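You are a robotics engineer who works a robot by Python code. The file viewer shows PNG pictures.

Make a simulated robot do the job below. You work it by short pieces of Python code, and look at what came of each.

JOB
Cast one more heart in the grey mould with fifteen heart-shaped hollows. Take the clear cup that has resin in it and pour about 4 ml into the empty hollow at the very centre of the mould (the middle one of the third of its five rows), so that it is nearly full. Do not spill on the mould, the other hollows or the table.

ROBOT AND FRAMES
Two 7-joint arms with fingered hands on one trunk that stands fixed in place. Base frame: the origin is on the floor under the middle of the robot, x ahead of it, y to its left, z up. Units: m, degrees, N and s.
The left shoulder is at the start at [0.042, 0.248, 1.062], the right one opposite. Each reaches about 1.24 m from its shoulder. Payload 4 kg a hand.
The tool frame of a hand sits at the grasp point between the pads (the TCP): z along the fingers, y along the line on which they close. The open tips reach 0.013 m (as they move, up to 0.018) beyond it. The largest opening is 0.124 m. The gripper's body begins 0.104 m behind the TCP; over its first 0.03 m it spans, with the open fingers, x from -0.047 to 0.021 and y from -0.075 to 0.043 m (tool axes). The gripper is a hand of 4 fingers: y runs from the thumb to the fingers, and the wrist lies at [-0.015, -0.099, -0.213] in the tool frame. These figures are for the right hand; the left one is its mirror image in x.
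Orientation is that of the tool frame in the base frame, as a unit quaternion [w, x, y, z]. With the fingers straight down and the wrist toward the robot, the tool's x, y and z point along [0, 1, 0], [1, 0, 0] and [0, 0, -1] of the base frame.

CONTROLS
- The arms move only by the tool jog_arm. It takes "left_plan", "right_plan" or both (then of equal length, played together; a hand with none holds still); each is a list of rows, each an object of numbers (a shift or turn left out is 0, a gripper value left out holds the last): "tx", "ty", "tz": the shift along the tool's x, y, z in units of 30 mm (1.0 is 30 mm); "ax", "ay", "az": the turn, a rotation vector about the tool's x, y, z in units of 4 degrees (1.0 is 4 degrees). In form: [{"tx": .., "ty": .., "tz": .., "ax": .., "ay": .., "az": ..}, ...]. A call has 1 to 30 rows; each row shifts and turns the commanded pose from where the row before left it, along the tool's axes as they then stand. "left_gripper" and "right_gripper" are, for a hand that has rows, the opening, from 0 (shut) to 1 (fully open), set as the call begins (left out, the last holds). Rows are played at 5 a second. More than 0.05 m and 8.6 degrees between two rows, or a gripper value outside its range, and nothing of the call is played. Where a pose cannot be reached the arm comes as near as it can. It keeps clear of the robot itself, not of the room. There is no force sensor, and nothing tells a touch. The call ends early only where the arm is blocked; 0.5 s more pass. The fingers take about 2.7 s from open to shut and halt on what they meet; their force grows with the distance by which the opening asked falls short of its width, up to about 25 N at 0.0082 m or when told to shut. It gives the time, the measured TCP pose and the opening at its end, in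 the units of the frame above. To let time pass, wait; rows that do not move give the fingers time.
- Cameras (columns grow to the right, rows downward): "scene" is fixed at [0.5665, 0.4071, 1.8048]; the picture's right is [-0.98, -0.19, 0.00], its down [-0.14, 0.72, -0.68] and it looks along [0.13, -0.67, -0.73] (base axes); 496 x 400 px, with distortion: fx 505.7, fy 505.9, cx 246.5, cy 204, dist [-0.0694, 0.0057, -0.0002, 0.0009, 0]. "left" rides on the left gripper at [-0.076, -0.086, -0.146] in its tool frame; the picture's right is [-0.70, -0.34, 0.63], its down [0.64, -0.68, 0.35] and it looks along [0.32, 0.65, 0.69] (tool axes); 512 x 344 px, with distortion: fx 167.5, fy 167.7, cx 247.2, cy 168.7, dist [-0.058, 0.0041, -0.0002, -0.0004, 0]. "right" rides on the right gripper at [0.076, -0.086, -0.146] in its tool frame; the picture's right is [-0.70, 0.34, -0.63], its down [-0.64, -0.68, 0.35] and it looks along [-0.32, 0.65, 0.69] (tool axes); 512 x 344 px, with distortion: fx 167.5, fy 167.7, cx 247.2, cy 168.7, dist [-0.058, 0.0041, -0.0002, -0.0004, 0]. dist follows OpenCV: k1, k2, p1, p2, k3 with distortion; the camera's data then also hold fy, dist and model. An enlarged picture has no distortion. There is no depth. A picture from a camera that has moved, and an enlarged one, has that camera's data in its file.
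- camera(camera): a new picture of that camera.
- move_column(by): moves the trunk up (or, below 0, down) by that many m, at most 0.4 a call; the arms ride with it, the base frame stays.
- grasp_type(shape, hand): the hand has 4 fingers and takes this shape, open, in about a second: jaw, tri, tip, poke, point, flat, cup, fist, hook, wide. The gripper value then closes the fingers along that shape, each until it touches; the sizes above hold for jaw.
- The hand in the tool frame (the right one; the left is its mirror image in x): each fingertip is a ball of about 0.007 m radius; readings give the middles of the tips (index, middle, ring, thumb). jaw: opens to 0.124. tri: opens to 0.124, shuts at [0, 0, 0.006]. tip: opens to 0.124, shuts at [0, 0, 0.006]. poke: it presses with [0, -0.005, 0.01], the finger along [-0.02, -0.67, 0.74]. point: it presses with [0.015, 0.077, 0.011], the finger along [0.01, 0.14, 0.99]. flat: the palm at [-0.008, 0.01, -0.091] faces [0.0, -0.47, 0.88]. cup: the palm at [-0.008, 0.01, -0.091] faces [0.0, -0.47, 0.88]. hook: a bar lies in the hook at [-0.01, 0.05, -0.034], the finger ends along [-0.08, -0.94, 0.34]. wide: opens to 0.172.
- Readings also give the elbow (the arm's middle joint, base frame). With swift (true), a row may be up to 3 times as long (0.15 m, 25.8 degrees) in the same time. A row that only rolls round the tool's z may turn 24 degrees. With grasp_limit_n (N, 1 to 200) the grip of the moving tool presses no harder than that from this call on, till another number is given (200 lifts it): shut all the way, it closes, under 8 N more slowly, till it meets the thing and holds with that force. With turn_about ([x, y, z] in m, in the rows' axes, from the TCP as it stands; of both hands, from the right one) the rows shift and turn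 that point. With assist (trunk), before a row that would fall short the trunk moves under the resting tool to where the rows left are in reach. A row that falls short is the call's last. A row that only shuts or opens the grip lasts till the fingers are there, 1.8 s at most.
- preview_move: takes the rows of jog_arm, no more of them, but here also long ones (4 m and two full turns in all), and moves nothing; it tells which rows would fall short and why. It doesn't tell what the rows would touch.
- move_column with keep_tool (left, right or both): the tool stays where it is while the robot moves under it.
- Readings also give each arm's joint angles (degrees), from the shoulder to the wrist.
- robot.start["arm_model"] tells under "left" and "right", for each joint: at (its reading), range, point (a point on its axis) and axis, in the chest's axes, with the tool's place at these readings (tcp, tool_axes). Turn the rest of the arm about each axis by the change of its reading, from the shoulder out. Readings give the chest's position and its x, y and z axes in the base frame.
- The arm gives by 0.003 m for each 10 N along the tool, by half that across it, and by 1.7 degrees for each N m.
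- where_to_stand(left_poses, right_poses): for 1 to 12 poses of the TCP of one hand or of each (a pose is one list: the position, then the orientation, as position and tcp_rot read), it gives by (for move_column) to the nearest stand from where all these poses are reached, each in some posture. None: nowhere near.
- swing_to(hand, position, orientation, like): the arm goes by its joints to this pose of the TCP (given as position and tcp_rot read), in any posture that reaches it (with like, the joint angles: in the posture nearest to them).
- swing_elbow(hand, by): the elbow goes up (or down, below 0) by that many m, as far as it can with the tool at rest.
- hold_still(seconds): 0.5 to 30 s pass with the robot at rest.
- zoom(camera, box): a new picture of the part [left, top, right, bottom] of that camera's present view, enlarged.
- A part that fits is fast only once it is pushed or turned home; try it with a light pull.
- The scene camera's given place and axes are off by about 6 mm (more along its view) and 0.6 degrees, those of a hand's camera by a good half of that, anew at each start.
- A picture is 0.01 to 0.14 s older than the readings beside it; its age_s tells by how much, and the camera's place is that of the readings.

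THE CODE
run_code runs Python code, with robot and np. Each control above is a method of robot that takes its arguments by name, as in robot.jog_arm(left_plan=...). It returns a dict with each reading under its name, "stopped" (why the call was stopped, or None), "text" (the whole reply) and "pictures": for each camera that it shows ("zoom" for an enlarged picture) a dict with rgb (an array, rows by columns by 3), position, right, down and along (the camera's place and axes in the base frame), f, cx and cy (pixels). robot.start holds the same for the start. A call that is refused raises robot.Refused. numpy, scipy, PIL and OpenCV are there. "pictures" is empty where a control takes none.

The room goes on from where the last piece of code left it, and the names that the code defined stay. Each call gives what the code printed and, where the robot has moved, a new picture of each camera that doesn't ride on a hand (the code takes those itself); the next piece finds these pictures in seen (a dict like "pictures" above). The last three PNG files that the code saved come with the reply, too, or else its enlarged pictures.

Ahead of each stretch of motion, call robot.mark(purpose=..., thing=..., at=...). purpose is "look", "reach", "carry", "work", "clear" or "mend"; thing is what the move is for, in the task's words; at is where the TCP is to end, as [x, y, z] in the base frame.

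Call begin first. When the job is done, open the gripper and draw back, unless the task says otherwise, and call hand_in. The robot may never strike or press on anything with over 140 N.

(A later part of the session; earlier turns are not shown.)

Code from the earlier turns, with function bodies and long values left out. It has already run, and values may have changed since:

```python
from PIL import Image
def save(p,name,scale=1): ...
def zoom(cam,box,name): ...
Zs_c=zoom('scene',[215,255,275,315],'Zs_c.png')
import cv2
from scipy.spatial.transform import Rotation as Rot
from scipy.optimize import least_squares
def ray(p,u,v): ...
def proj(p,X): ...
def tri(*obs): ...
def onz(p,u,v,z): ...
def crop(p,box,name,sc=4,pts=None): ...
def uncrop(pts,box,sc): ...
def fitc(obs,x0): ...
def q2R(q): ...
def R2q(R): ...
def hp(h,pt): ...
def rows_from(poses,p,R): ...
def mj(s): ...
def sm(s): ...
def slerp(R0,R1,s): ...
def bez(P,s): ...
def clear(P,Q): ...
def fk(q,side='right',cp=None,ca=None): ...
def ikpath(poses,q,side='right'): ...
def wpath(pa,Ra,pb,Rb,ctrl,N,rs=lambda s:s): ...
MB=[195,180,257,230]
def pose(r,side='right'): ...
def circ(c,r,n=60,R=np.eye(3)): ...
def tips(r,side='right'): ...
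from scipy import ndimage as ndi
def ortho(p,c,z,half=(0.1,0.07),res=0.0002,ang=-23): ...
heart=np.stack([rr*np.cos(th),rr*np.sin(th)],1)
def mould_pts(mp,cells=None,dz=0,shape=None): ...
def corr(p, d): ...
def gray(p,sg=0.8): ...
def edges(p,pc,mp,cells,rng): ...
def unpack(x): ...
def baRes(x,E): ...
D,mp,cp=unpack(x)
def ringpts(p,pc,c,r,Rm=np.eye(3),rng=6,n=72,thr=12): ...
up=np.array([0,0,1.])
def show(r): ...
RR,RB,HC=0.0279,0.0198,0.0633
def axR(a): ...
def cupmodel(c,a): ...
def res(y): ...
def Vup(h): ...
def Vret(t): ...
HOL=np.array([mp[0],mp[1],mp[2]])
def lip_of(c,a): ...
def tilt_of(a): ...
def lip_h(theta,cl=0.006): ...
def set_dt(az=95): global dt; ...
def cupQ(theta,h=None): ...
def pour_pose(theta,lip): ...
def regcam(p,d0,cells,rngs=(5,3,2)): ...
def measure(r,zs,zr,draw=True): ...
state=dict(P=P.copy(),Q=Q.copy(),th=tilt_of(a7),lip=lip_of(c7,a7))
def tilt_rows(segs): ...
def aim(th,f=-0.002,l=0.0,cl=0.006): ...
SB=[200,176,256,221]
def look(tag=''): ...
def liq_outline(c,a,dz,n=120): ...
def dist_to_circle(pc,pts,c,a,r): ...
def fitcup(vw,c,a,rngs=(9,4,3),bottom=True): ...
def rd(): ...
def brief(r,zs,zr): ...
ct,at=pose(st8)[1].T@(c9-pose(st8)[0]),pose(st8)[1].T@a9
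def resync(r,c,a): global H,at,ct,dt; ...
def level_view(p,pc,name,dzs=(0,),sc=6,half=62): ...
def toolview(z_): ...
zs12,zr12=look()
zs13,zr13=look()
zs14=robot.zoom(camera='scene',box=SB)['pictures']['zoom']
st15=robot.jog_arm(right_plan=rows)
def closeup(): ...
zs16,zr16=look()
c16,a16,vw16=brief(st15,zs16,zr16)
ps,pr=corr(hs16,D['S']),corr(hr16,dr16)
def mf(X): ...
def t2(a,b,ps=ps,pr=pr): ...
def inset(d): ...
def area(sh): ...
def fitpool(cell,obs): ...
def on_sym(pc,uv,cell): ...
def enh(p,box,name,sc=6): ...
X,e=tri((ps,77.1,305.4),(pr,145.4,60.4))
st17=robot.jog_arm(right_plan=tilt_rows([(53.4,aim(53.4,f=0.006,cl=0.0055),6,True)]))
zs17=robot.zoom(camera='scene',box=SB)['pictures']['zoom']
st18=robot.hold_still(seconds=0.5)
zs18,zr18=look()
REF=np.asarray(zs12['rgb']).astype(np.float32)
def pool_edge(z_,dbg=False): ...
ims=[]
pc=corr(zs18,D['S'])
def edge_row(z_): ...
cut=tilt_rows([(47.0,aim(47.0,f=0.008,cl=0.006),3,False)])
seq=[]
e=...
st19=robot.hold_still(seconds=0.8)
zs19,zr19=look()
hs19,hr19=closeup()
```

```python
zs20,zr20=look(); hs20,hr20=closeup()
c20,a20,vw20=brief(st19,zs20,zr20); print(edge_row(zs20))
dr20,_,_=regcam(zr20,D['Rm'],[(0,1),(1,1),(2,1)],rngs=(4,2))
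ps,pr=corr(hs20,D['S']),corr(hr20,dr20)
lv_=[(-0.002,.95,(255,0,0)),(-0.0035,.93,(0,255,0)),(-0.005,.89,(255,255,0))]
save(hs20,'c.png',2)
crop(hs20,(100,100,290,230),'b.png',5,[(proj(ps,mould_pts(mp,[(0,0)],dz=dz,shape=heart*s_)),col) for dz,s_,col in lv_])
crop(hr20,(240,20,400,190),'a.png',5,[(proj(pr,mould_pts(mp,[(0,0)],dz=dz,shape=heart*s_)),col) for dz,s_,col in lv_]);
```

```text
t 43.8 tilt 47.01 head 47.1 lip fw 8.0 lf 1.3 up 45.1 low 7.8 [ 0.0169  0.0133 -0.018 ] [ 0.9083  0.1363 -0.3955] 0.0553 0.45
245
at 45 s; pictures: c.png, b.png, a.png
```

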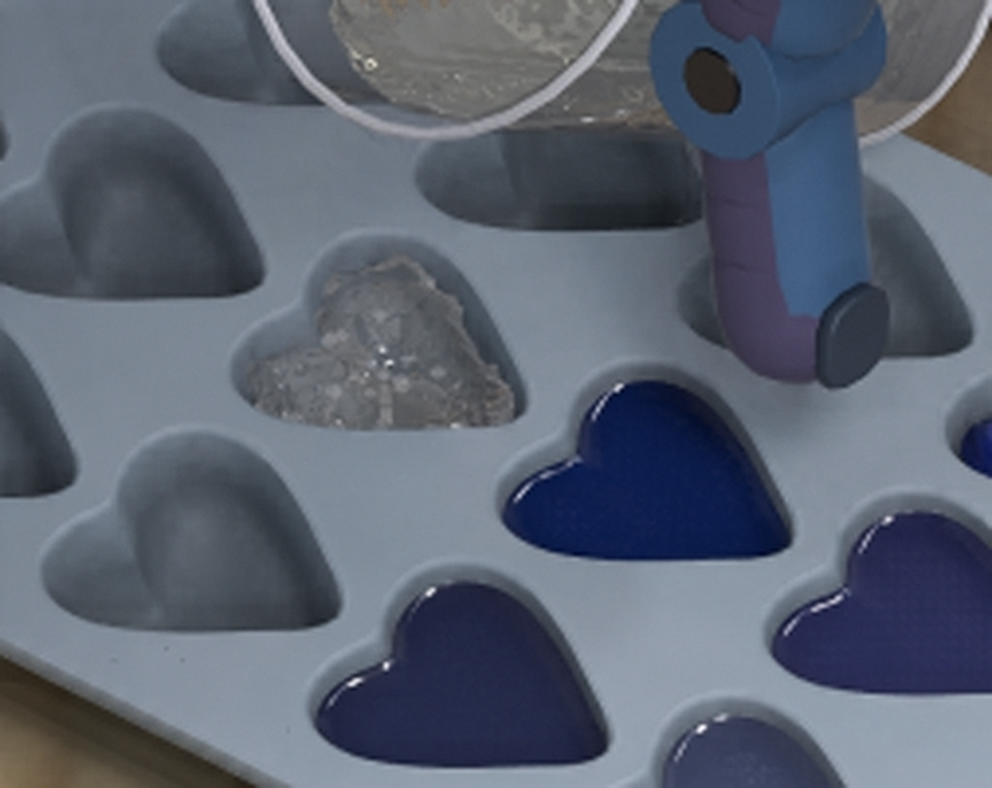

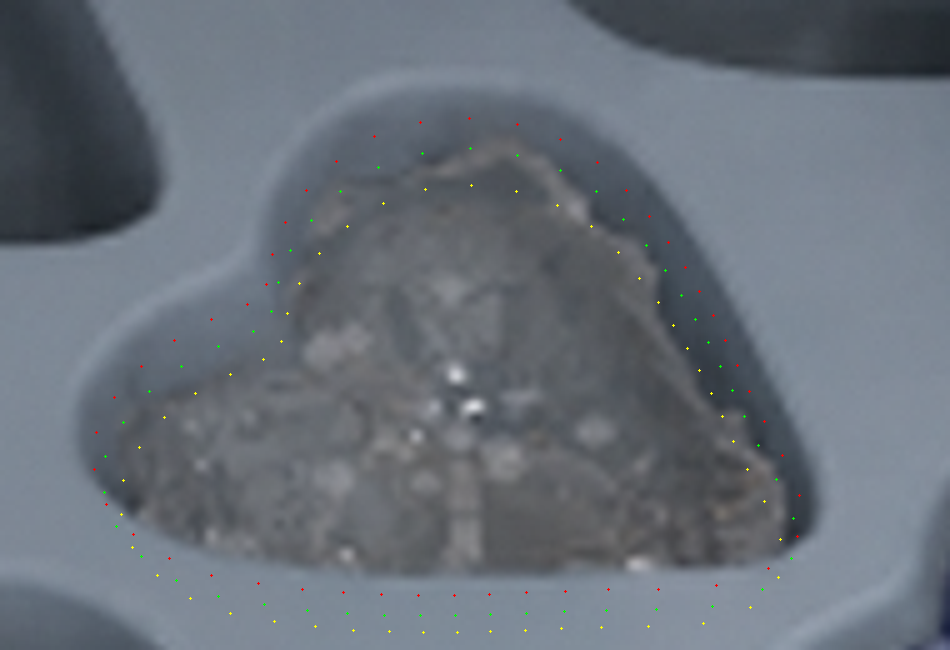

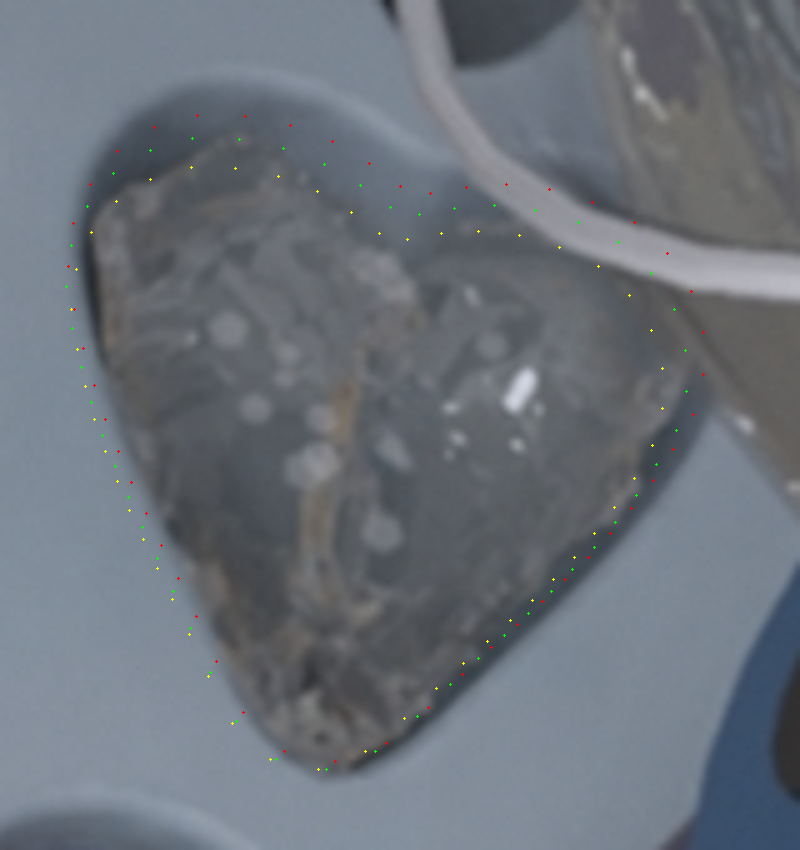

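```python
resync(st19,c20,a20)
N=12; poses=[]
th0,l0=state['th'],state['lip']
for k in range(N):
    s_=sm((k+1)/N); th_=th0*(1-s_)
    l=l0.copy(); l[2]=lip_h(th_,0.0078+0.012*s_); poses.append(pour_pose(th_,l))
print([round(float(cupmodel(p_+q_@ct,q_@at)[:,2].min()-HOL[2]),4) for p_,q_ in poses],[clear(*p_) for p_ in poses[::4]+poses[-1:]])
robot.mark(purpose='work',thing='clear cup with resin, turned upright after the pour',at=[float(v) for v in poses[-1][0]])
st21=robot.jog_arm(right_plan=rows_from(poses,state['P'],state['Q'])); show(st21)
zs21=robot.zoom(camera='scene',box=[200,160,266,222])['pictures']['zoom']; zr21=robot.zoom(camera='right',box=[175,135,305,255])['pictures']['zoom']
save(zs21,'c.png',2); save(zr21,'a.png',2)
```

```text
[0.0084, 0.0091, 0.0101, 0.0114, 0.0128, 0.0143, 0.0158, 0.0172, 0.0184, 0.0194, 0.0201, 0.0203] [(np.float64(0.074), np.float64(0.033)), (np.float64(0.097), np.float64(0.042)), (np.float64(0.151), np.float64(0.048)), (np.float64(0.16), np.float64(0.047))]
None 47.5 [0.8025, -0.5048, 0.8252] [-0.151, 0.761, 0.341, 0.531] 0.0558 [[0.0084, 0.0344, 0.0057], [-0.009, 0.0349, 0.0049], [-0.0265, 0.0337, 0.0], [-0.0001, -0.0339, 0.0073]] [20.7, 31.6, 14.1, 108.4, 38.7, -48.1, 64.5] [0.1662, -0.5263, 0.6397]
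at 48 s; pictures: scene, c.png, a.png
```

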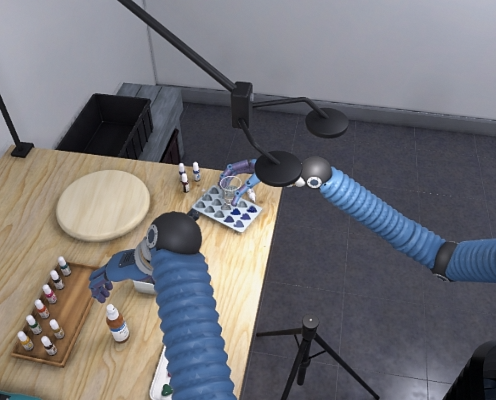

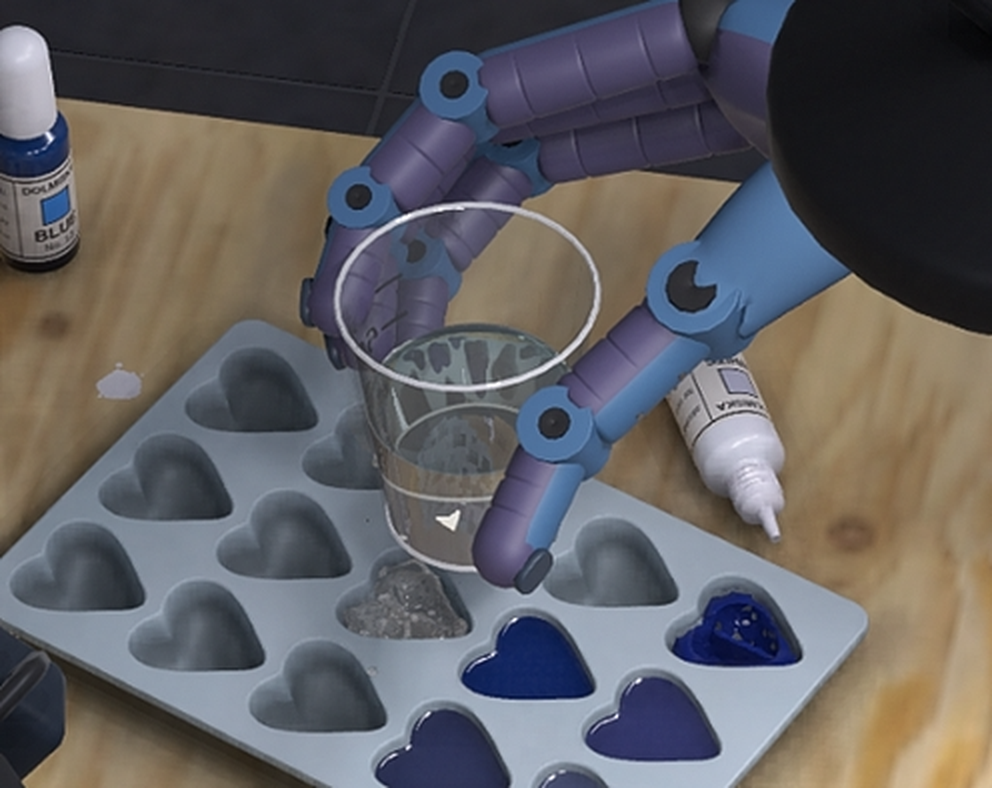

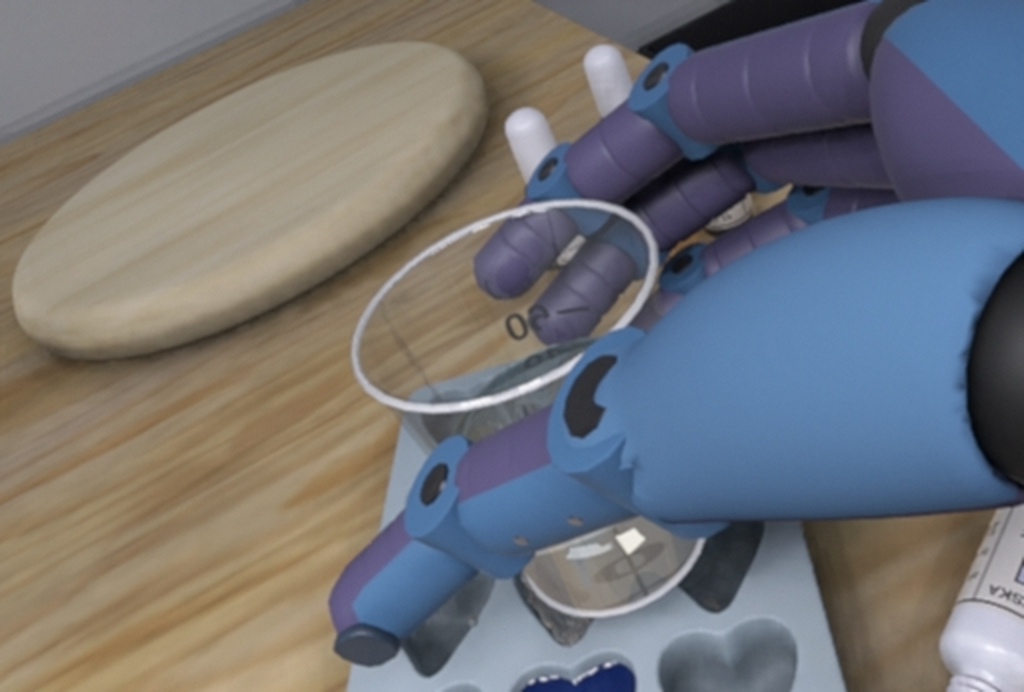

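```python
zs22=robot.zoom(camera='scene',box=[212,172,252,212])['pictures']['zoom']; zr22=robot.zoom(camera='right',box=[195,150,285,240])['pictures']['zoom']
P,Q=pose(st21)
vw22=[(zs22,corr(zs22,D['S'])),(zr22,corr(zr22,D['Rm']))]
c22,a22,n_,e_=fitcup(vw22,P+Q@ct,Q@at); print(c22,a22,tilt_of(a22),n_,e_,Q.T@(c22-P),Q.T@a22)
def lvl_ring(c,a,depth,r=None):
    cc=c-a*depth; r=0.0267-0.1226*depth if r is None else r
    return circ(cc,r,48)
def lvl_img(p,pc,c,a,name,deps):
    u,v=proj(pc,c-a*0.03)[0]; k=p['f']/((c-pc['position'])@pc['along'])*0.031; box=(int(u-k),int(v-k),int(u+k),int(v+k)); sc=int(round(1000/(2*k)))
    crop(p,box,name,sc,[(proj(pc,lvl_ring(c,a,d)),col) for d,col in zip(deps,[(255,0,0),(0,255,0),(255,255,0)])]); print(box,sc); return box,sc
bx1=lvl_img(Zs_c,corr(Zs_c,D['S']),np.array([0.7108,-0.2403,0.815]),up,'a.png',[0.028])
bx2=lvl_img(zs22,vw22[0][1],c22,a22,'b.png',[0.028,0.0304])
```

```text
[ 0.8025 -0.5196  0.8502] [ 0.0127 -0.0187  0.9997] 1.2972633521396855 [120, 17, 116, 8] 0.29318972279485706 [ 0.0175  0.014  -0.0185] [ 0.9066  0.1544 -0.3926]
(157, 133, 330, 306) 6
(126, 75, 354, 303) 4
at 51 s; pictures: a.png, b.png
```

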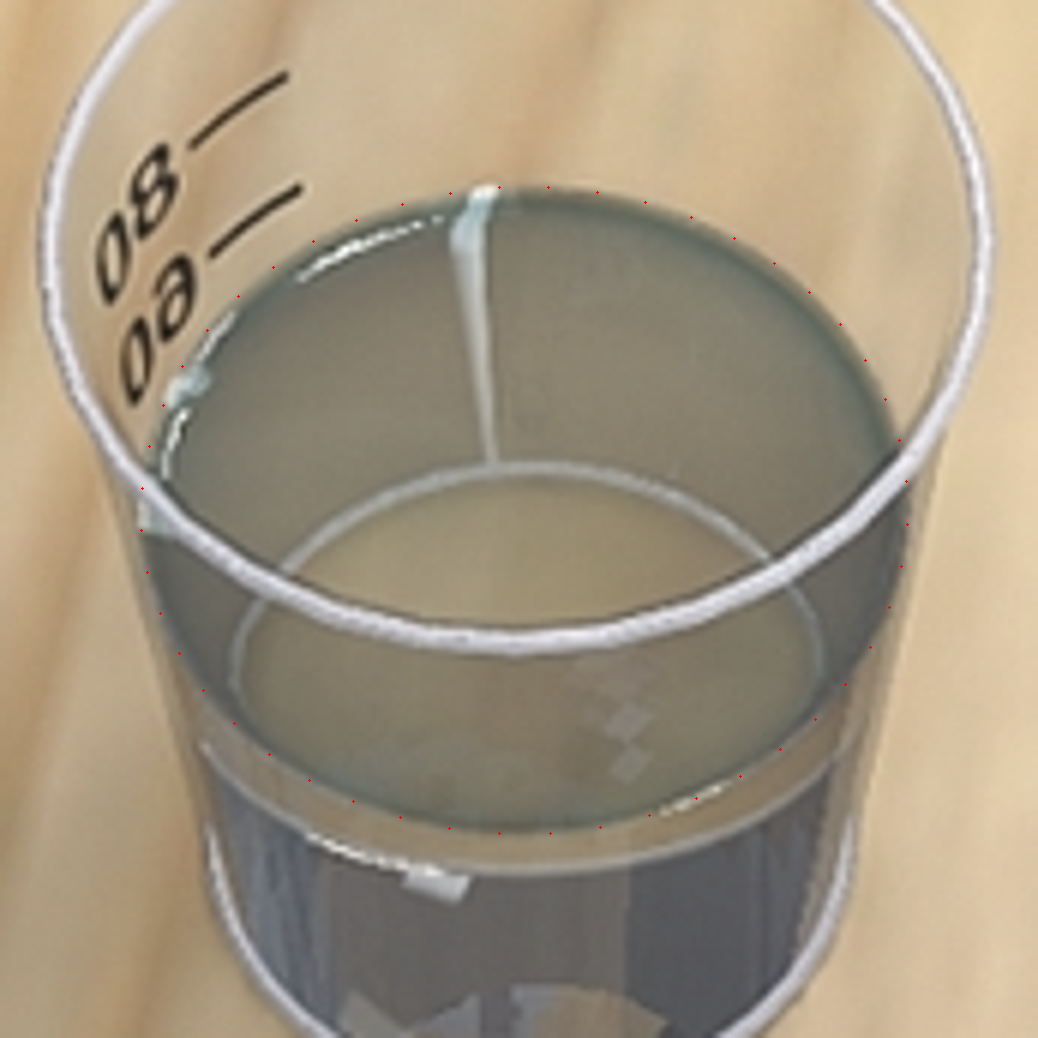

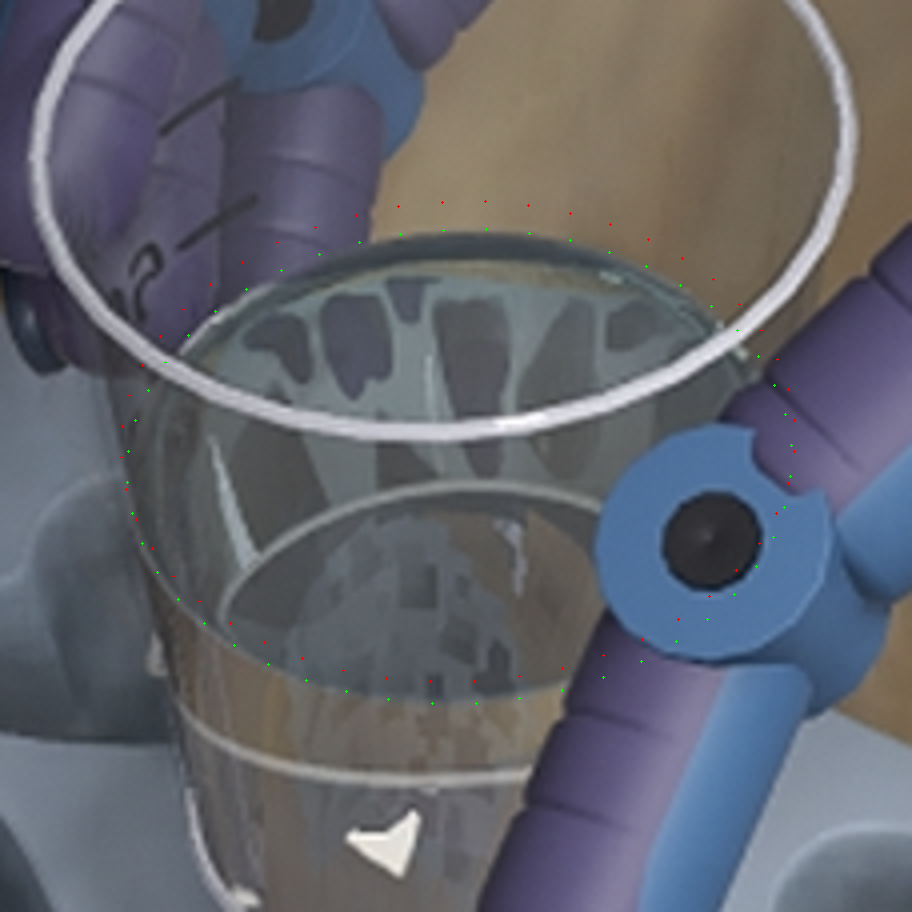

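```python
P,Q=pose(st21)
ct,at=Q.T@(c22-P),Q.T@a22
Qd=Rot.from_rotvec(np.cross(a22,up)).as_matrix()@Q
HOME=np.array([0.7115,-0.2405,0.815])
Pd=HOME-Qd@ct; Pa=Pd+[0,0,0.004]
N=15
path=[(bez([P,P+[-0.035,0.07,0.004],Pa+[0.004,-0.025,0.05],Pa],sm((k+1)/N)),slerp(Q,Qd,sm((k+1)/N))) for k in range(N)]
for p_,q_ in path: print(p_,cupmodel(p_+q_@ct,q_@at)[:,2].min().round(4),clear(p_,q_))
rows=rows_from(path,P,Q)
pv=robot.preview_move(right_plan=rows)['text']; print(pv)
if pv.startswith('every row'):
    robot.mark(purpose='carry',thing='clear cup with resin',at=[float(v) for v in Pd])
    st23=robot.jog_arm(right_plan=rows); show(st23)
    zs23=zoom('scene',[215,258,276,306],'b.png'); zr23=robot.zoom(camera='right',box=[175,135,305,255])['pictures']['zoom']
    P,Q=pose(st23)
    vw23=[(zs23,corr(zs23,D['S'])),(zr23,corr(zr23,D['Rm']))]
    c23,a23,n_,e_=fitcup(vw23,P+Q@ct,Q@at); print(c23,a23,tilt_of(a23),n_,e_,Q.T@(c23-P),Q.T@a23)
    zm23=zoom('scene',MB,'c.png'); save(zm23,'c.png',2)
```

```text
[ 0.8012 -0.5021  0.8254] 0.7867 (np.float64(0.16), np.float64(0.046))
[ 0.7973 -0.4938  0.8258] 0.7872 (np.float64(0.158), np.float64(0.046))
[ 0.7911 -0.4796  0.8267] 0.7881 (np.float64(0.155), np.float64(0.047))
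[ 0.7829 -0.4589  0.8279] 0.7893 (np.float64(0.153), np.float64(0.049))
[ 0.773  -0.4322  0.8291] 0.7906 (np.float64(0.151), np.float64(0.05))
[ 0.7622 -0.4005  0.8301] 0.7916 (np.float64(0.153), np.float64(0.051))
[ 0.751  -0.3661  0.8301] 0.7918 (np.float64(0.15), np.float64(0.051))
[ 0.7403 -0.3315  0.8288] 0.7905 (np.float64(0.15), np.float64(0.05))
[ 0.731  -0.2997  0.8258] 0.7876 (np.float64(0.154), np.float64(0.047))
[ 0.7234 -0.2729  0.8209] 0.7827 (np.float64(0.161), np.float64(0.043))
[ 0.718  -0.2525  0.8144] 0.7763 (np.float64(0.17), np.float64(0.036))
[ 0.7146 -0.2388  0.8073] 0.7692 (np.float64(0.18), np.float64(0.029))
[ 0.7128 -0.2309  0.8005] 0.7625 (np.float64(0.189), np.float64(0.023))
[ 0.712  -0.2272  0.7956] 0.7576 (np.float64(0.195), np.float64(0.018))
[ 0.7119 -0.2262  0.7937] 0.7557 (np.float64(0.197), np.float64(0.016))
every row is in reach
right fingertips at the last pose, as now bent (base frame): [[0.741, -0.246, 0.804], [0.737, -0.253, 0.789], [0.73, -0.261, 0.775], [0.693, -0.198, 0.786]]
None 55.9 [0.7117, -0.2263, 0.7935] [-0.139, 0.76, 0.348, 0.532] 0.055 [[0.0084, 0.0344, 0.0057], [-0.009, 0.0349, 0.0049], [-0.0265, 0.0337, 0.0], [0.0001, -0.0352, 0.006]] [12.9, 12.6, -2.3, 129.7, 3.8, -55.5, 78.3] [0.1121, -0.3587, 0.5589]
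b.png (394, 496, 3) {'position': array([0.5665, 0.4071, 1.8048]), 'right': array([-0.9816, -0.1911,  0.    ]), 'down': array([-0.1403,  0.7206, -0.6791]), 'along': array([ 0.1298, -0.6665, -0.7341]), 'f': 4098.8, 'cx': 256.6, 'cy': -436.6, 'age_s': 0.07}
[ 0.7106 -0.2396  0.8185] [-0.0079  0.0114  0.9999] 0.7914572921386407 [103, 21, 117, 28] 0.4727479381170804 [ 0.0173  0.0128 -0.0184] [ 0.9072  0.1453 -0.3949]
c.png (394, 496, 3) {'position': array([0.5665, 0.4071, 1.8048]), 'right': array([-0.9816, -0.1911,  0.    ]), 'down': array([-0.1403,  0.7206, -0.6791]), 'along': array([ 0.1298, -0.6665, -0.7341]), 'f': 3986.3, 'cx': 409.7, 'cy': 188.9, 'age_s': 0.07}
at 56 s; pictures: scene, b.png, c.png
```

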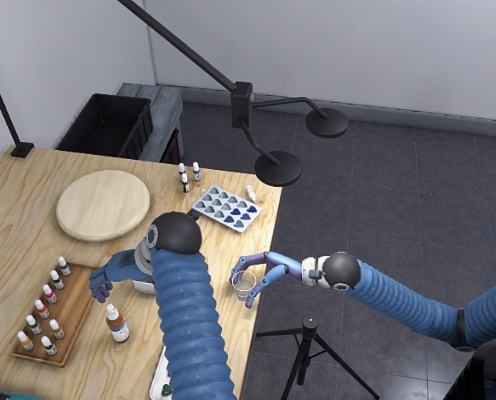

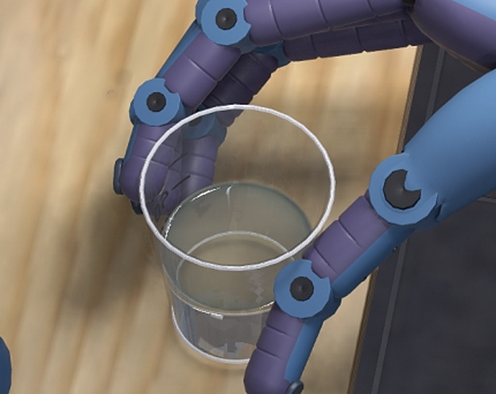

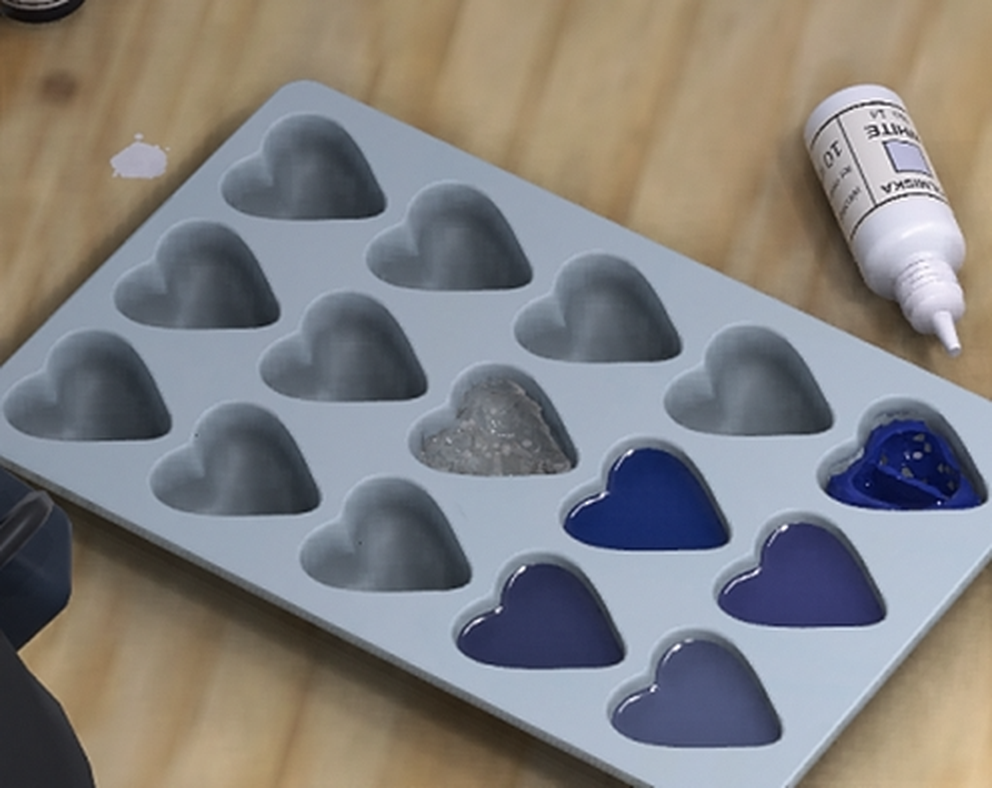

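```python
P,Q=pose(st23)
Pd=P+[0,0,-0.0042]
robot.mark(purpose='carry',thing='clear cup with resin',at=[float(v) for v in Pd])
st24=robot.jog_arm(right_plan=rows_from([(P+(Pd-P)*s_,Q) for s_ in (0.6,1.0)],P,Q)); show(st24)
zs24=robot.zoom(camera='scene',box=[215,255,275,315])['pictures']['zoom']; zr24=robot.zoom(camera='right',box=[175,135,305,255])['pictures']['zoom']
P,Q=pose(st24)
vw24=[(zs24,corr(zs24,D['S'])),(zr24,corr(zr24,D['Rm']))]
c24,a24,n_,e_=fitcup(vw24,P+Q@ct,Q@at); print(c24,a24,tilt_of(a24),n_,e_,Q.T@(c24-P),Q.T@a24)
lvl_img(zs24,vw24[0][1],c24,a24,'b.png',[0.028,0.0304]); save(zs24,'a.png',2)
```

```text
None 56.8 [0.7115, -0.2275, 0.7895] [-0.139, 0.76, 0.348, 0.532] 0.055 [[0.0084, 0.0344, 0.0057], [-0.009, 0.0349, 0.0049], [-0.0265, 0.0337, 0.0], [0.001, -0.0351, 0.0072]] [12.6, 12.6, -2.3, 129.5, 3.7, -55.1, 78.2] [0.1121, -0.3575, 0.5565]
[ 0.711  -0.2402  0.8152] [0.0002 0.0061 1.    ] 0.34965515410237874 [118, 22, 73, 12] 0.6049668440277439 [ 0.0184  0.0129 -0.0179] [ 0.9068  0.1546 -0.3923]
(156, 132, 330, 305) 6
at 57 s; pictures: scene, b.png, a.png
```

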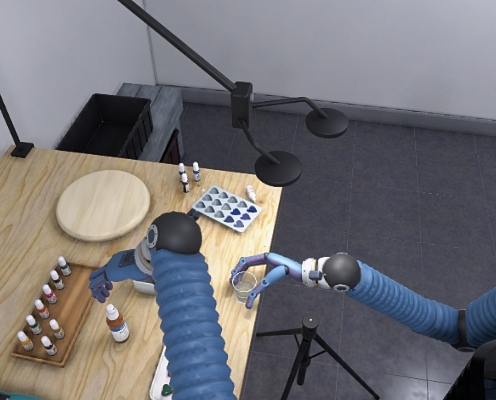

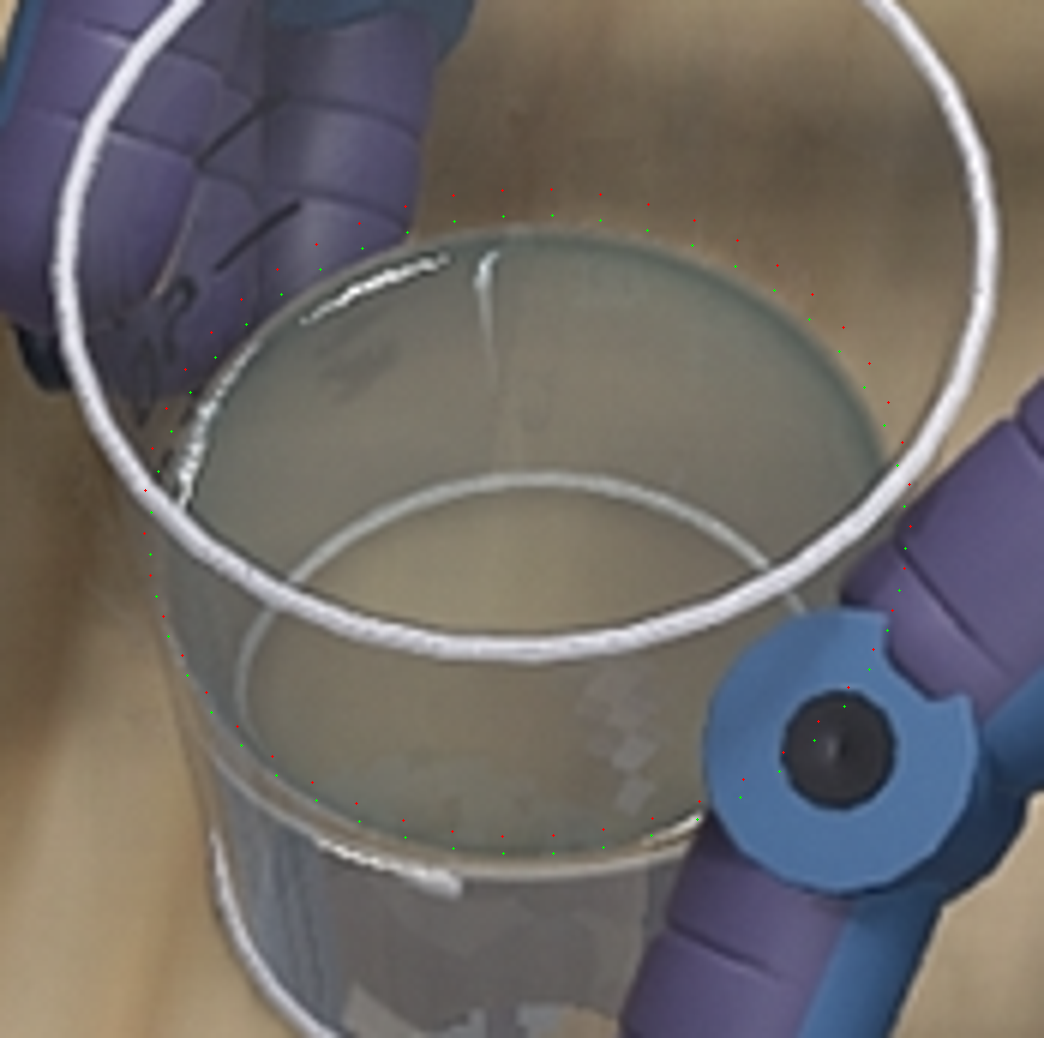

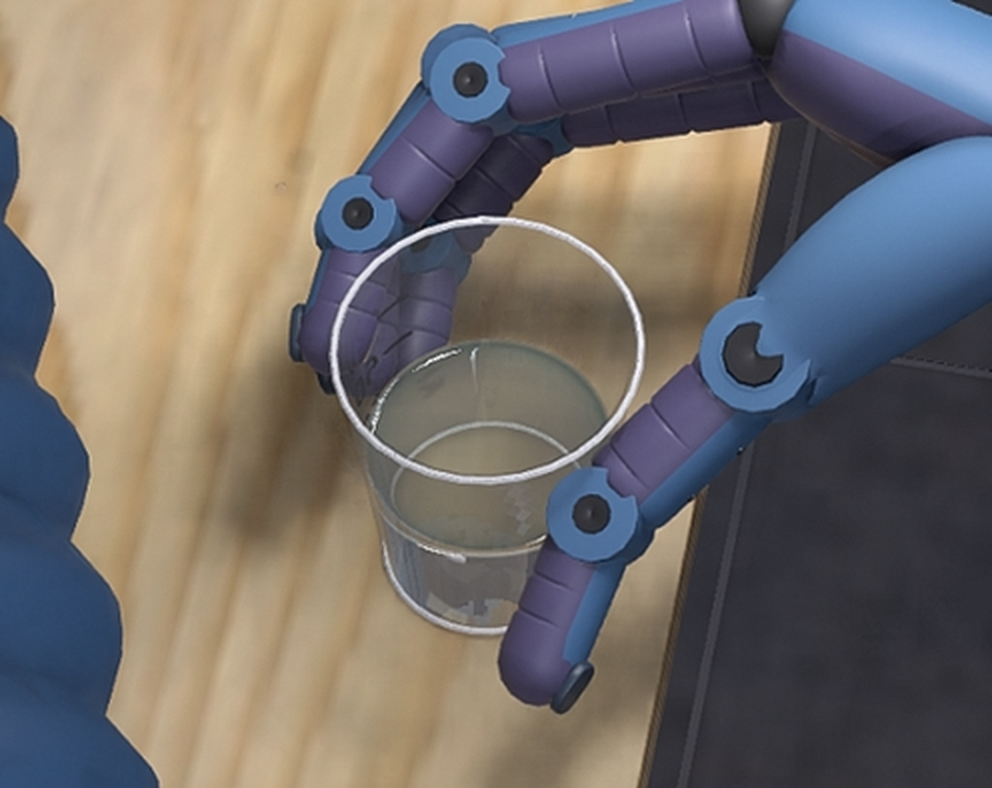

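```python
P,Q=pose(st24)
fz=Q[:,2].copy(); fz[2]=0; fz/=np.linalg.norm(fz); ry=np.array([fz[1],-fz[0],0])
Pe=P-fz*0.115+ry*0.02+[0,0,0.055]
N=10
path=[(bez([P,P-fz*0.04+ry*0.008+[0,0,0.008],Pe-[0,0,0.025]+fz*0.025,Pe],sm((k+1)/N)),Q) for k in range(N)]
rows=rows_from(path,P,Q)
pv=robot.preview_move(right_plan=rows)['text']; print(pv,[clear(*p_) for p_ in path[::3]])
if pv.startswith('every row'):
    robot.mark(purpose='clear',thing='clear cup with resin',at=[float(v) for v in Pe])
    st25=robot.jog_arm(right_plan=[{}],right_gripper=1.0); show(st25)
    st26=robot.jog_arm(right_plan=rows); show(st26)
    zs26=robot.zoom(camera='scene',box=[215,255,275,315])['pictures']['zoom']; save(zs26,'a.png',2)
    zm26=robot.zoom(camera='scene',box=[185,170,285,300])['pictures']['zoom']; save(zm26,'c.png',2)
    pc=corr(zs26,D['S']); pts=ringpts(zs26,pc,[0.711,-0.2402,0.815],RR,rng=9)
    X=np.array([onz(pc,u,v,0.815)[:2] for u,v in pts])
    o=least_squares(lambda y:np.hypot(*(X-y[:2]).T)-y[2],[0.711,-0.24,RR],loss='soft_l1',f_scale=.0003); print(o.x); c26=np.r_[o.x[:2],0.815]
    lvl_img(zs26,pc,c26,up,'b.png',[0.028,0.0304])
```

```text
every row is in reach
right fingertips at the last pose, as now bent (base frame): [[0.664, -0.335, 0.855], [0.661, -0.341, 0.84], [0.653, -0.35, 0.826], [0.617, -0.286, 0.837]] [(np.float64(0.2), np.float64(0.013)), (np.float64(0.189), np.float64(0.025)), (np.float64(0.175), np.float64(0.051)), (np.float64(0.168), np.float64(0.067))]
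None 58.8 [0.7126, -0.2266, 0.7898] [-0.139, 0.76, 0.348, 0.532] 0.1238 [[0.0078, 0.0684, 0.0043], [-0.0082, 0.0688, 0.005], [-0.0255, 0.0704, 0.0004], [-0.0004, -0.069, 0.0017]] [12.5, 12.5, -2.3, 129.5, 3.7, -55.0, 78.2] [0.1109, -0.3579, 0.5567]
None 61.3 [0.6365, -0.314, 0.8434] [-0.14, 0.76, 0.347, 0.531] 0.124 [[0.0078, 0.0684, 0.0043], [-0.0082, 0.0688, 0.005], [-0.0255, 0.0704, 0.0004], [-0.0004, -0.069, 0.0017]] [6.9, 22.0, 9.2, 139.2, 17.0, -59.8, 79.0] [0.0579, -0.4481, 0.5813]
[ 0.7113 -0.2402  0.0279]
(156, 133, 329, 306) 6
at 61 s; pictures: scene, a.png, c.png, b.png
```

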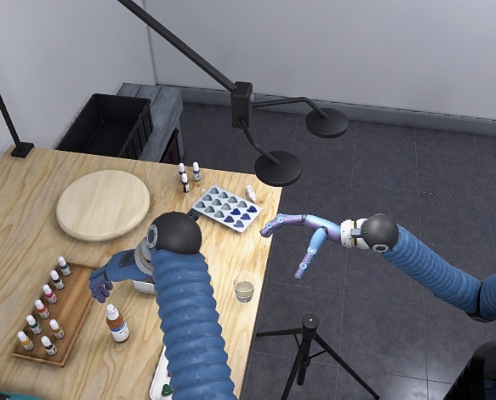

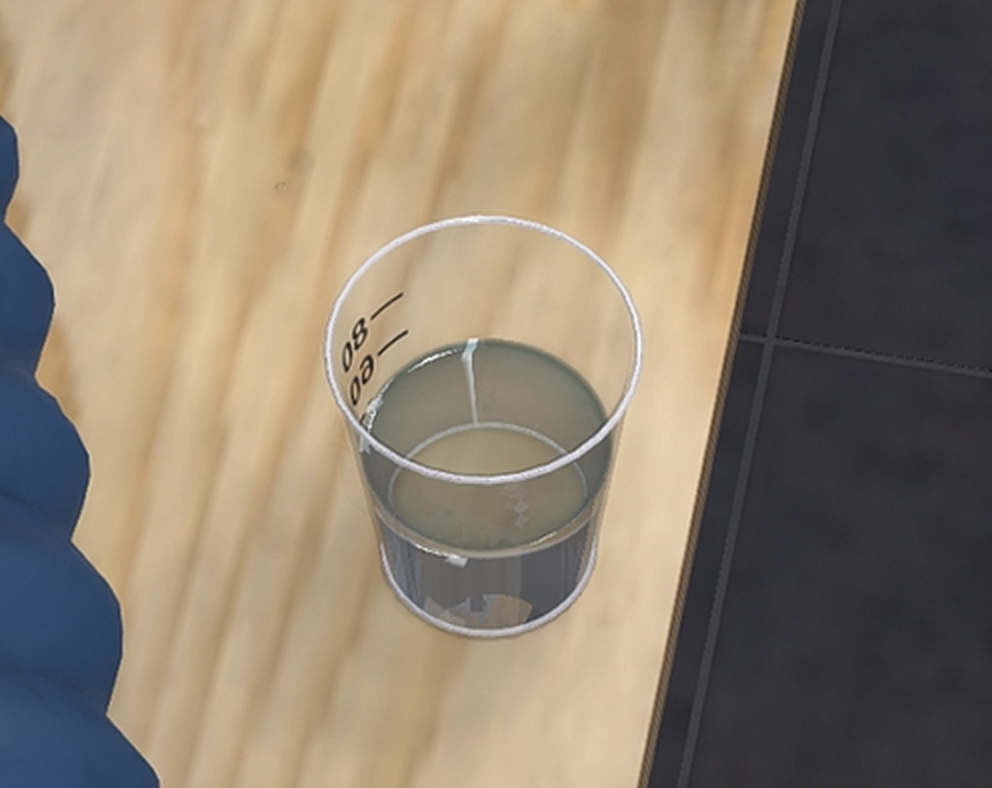

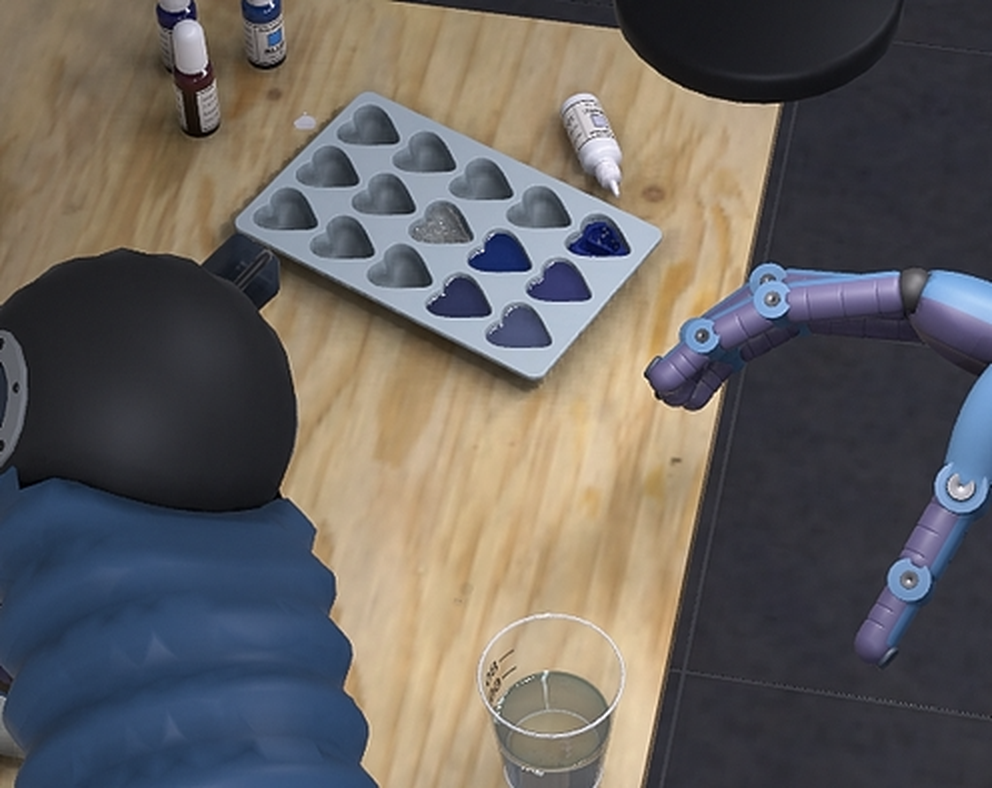

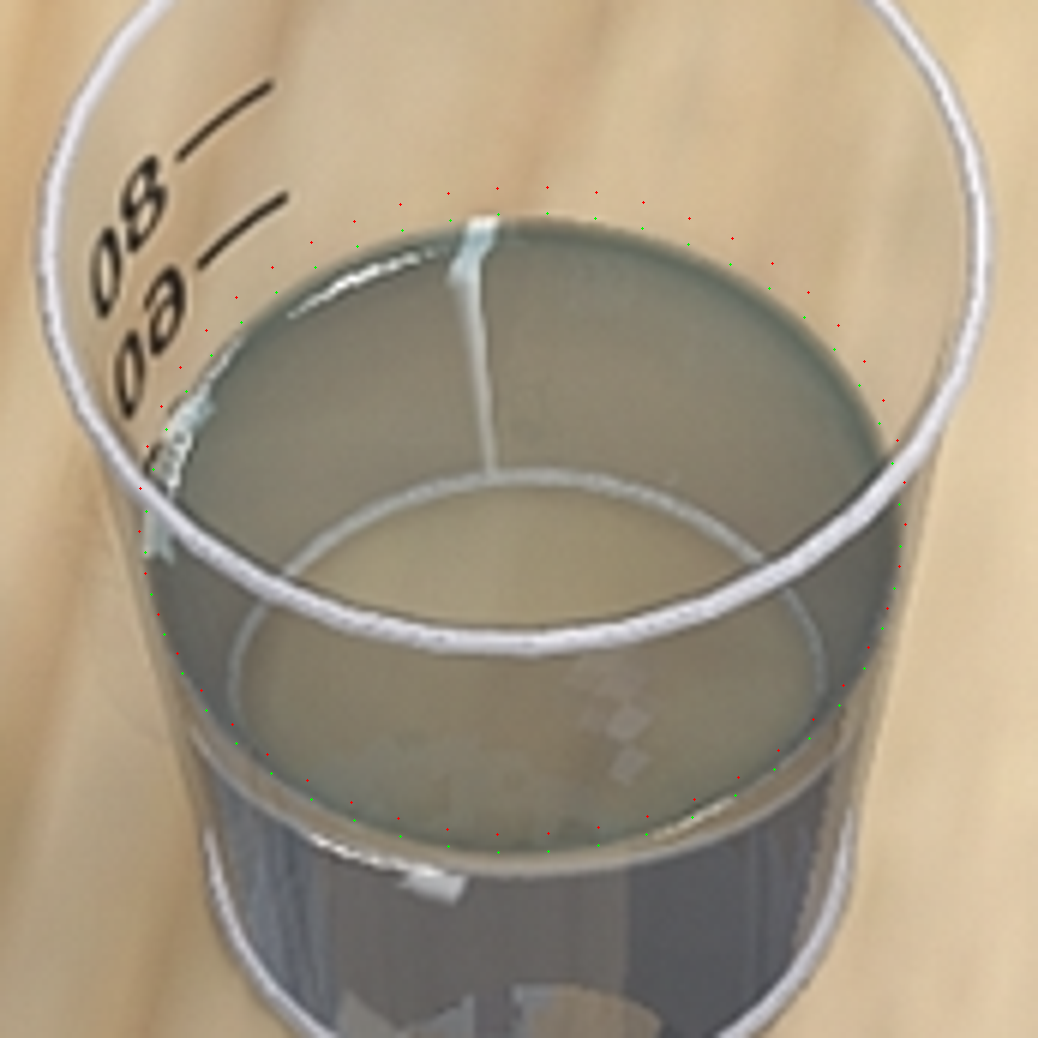

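```python
def level_depth(p,c):
    pc=corr(p,D['S']); G=gray(p,0.6); out=[]
    for angs in (np.arange(-115,-80,3),np.arange(85,115,3)):
        ds=np.arange(0.025,0.034,0.00005); prof=np.zeros(len(ds))
        for an in np.radians(angs):
            r=0.0267-0.1226*ds; X=np.stack([c[0]+r*np.cos(an),c[1]+r*np.sin(an),c[2]-ds],1); uv=proj(pc,X)
            prof+=ndi.map_coordinates(G,[uv[:,1],uv[:,0]],order=3)
        g_=ndi.gaussian_filter1d(prof,4,order=1); out.append(ds[g_.argmin()] if angs[0]<0 else ds[g_[:140].argmax()])
    return np.array(out)
d0=level_depth(Zs_c,[0.7108,-0.2403,0.815]); d1=level_depth(zs26,c26); print(d0,d1,'ml',(d1-d0)*np.pi*0.0231**2*1e6)
zt=robot.zoom(camera='scene',box=[215,225,270,275])['pictures']['zoom']; save(zt,'a.png',2)
zf=robot.zoom(camera='scene',box=MB)['pictures']['zoom']; save(zf,'c.png',2)
Image.fromarray(np.hstack([np.asarray(Zs_c['rgb']).astype(np.uint8)[:200,50:300],np.asarray(zs26['rgb']).astype(np.uint8)[:200,50:300]])).resize((1250,500),Image.BICUBIC).save('b.png')
```

```text
[0.0281 0.028 ] [0.031  0.0308] ml [4.7777 4.6939]
at 61 s; pictures: a.png, c.png, b.png
```

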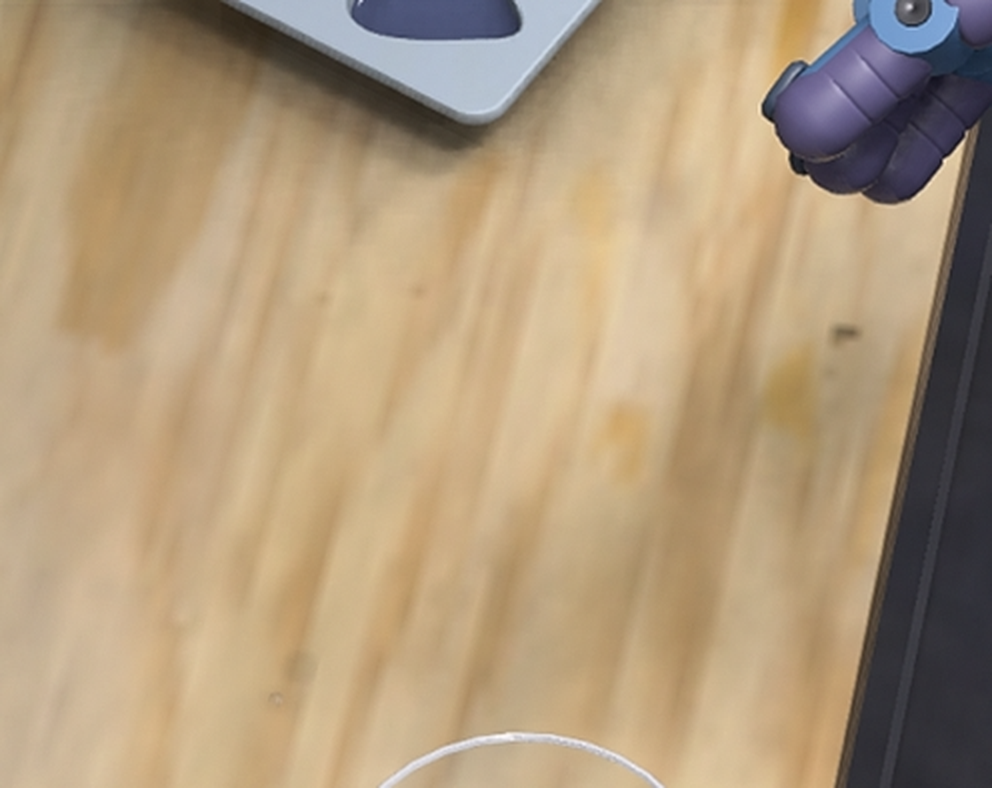

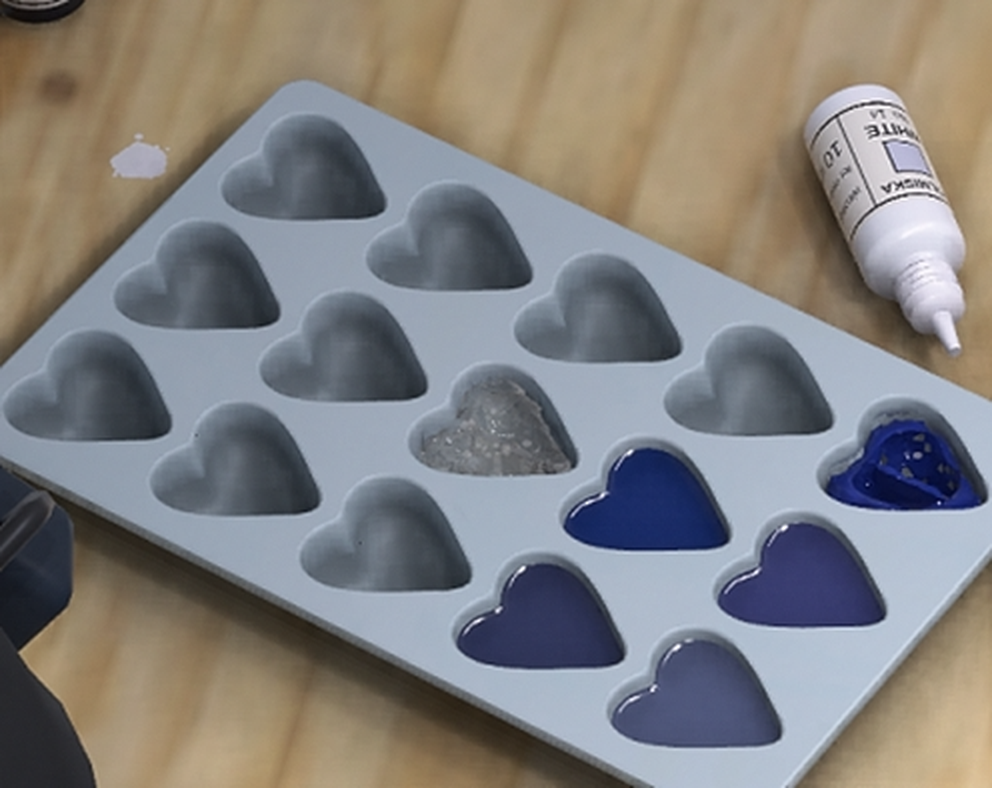

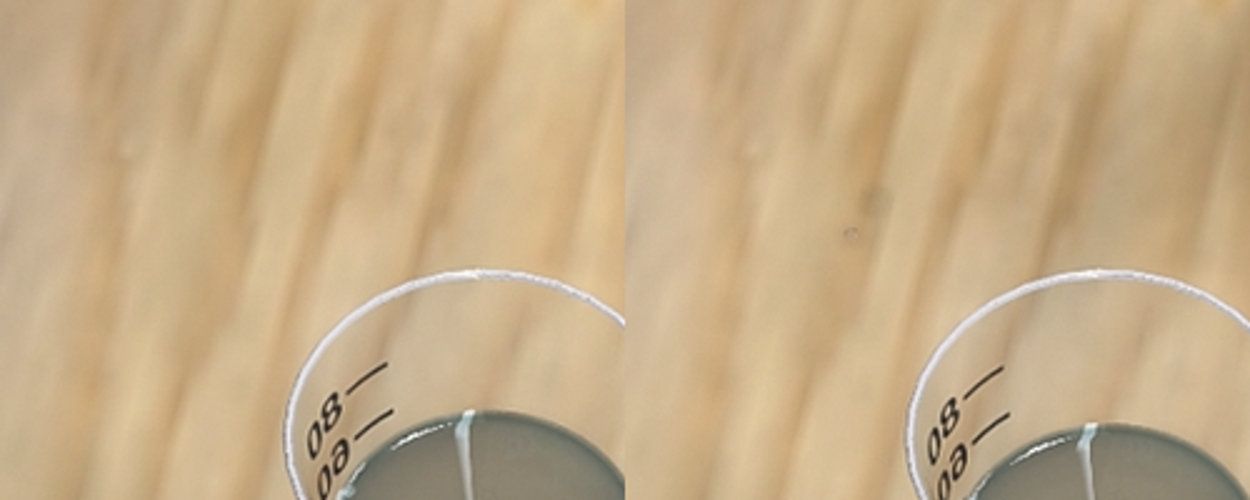

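Request:
hand_in()

```text
Handed in.
```

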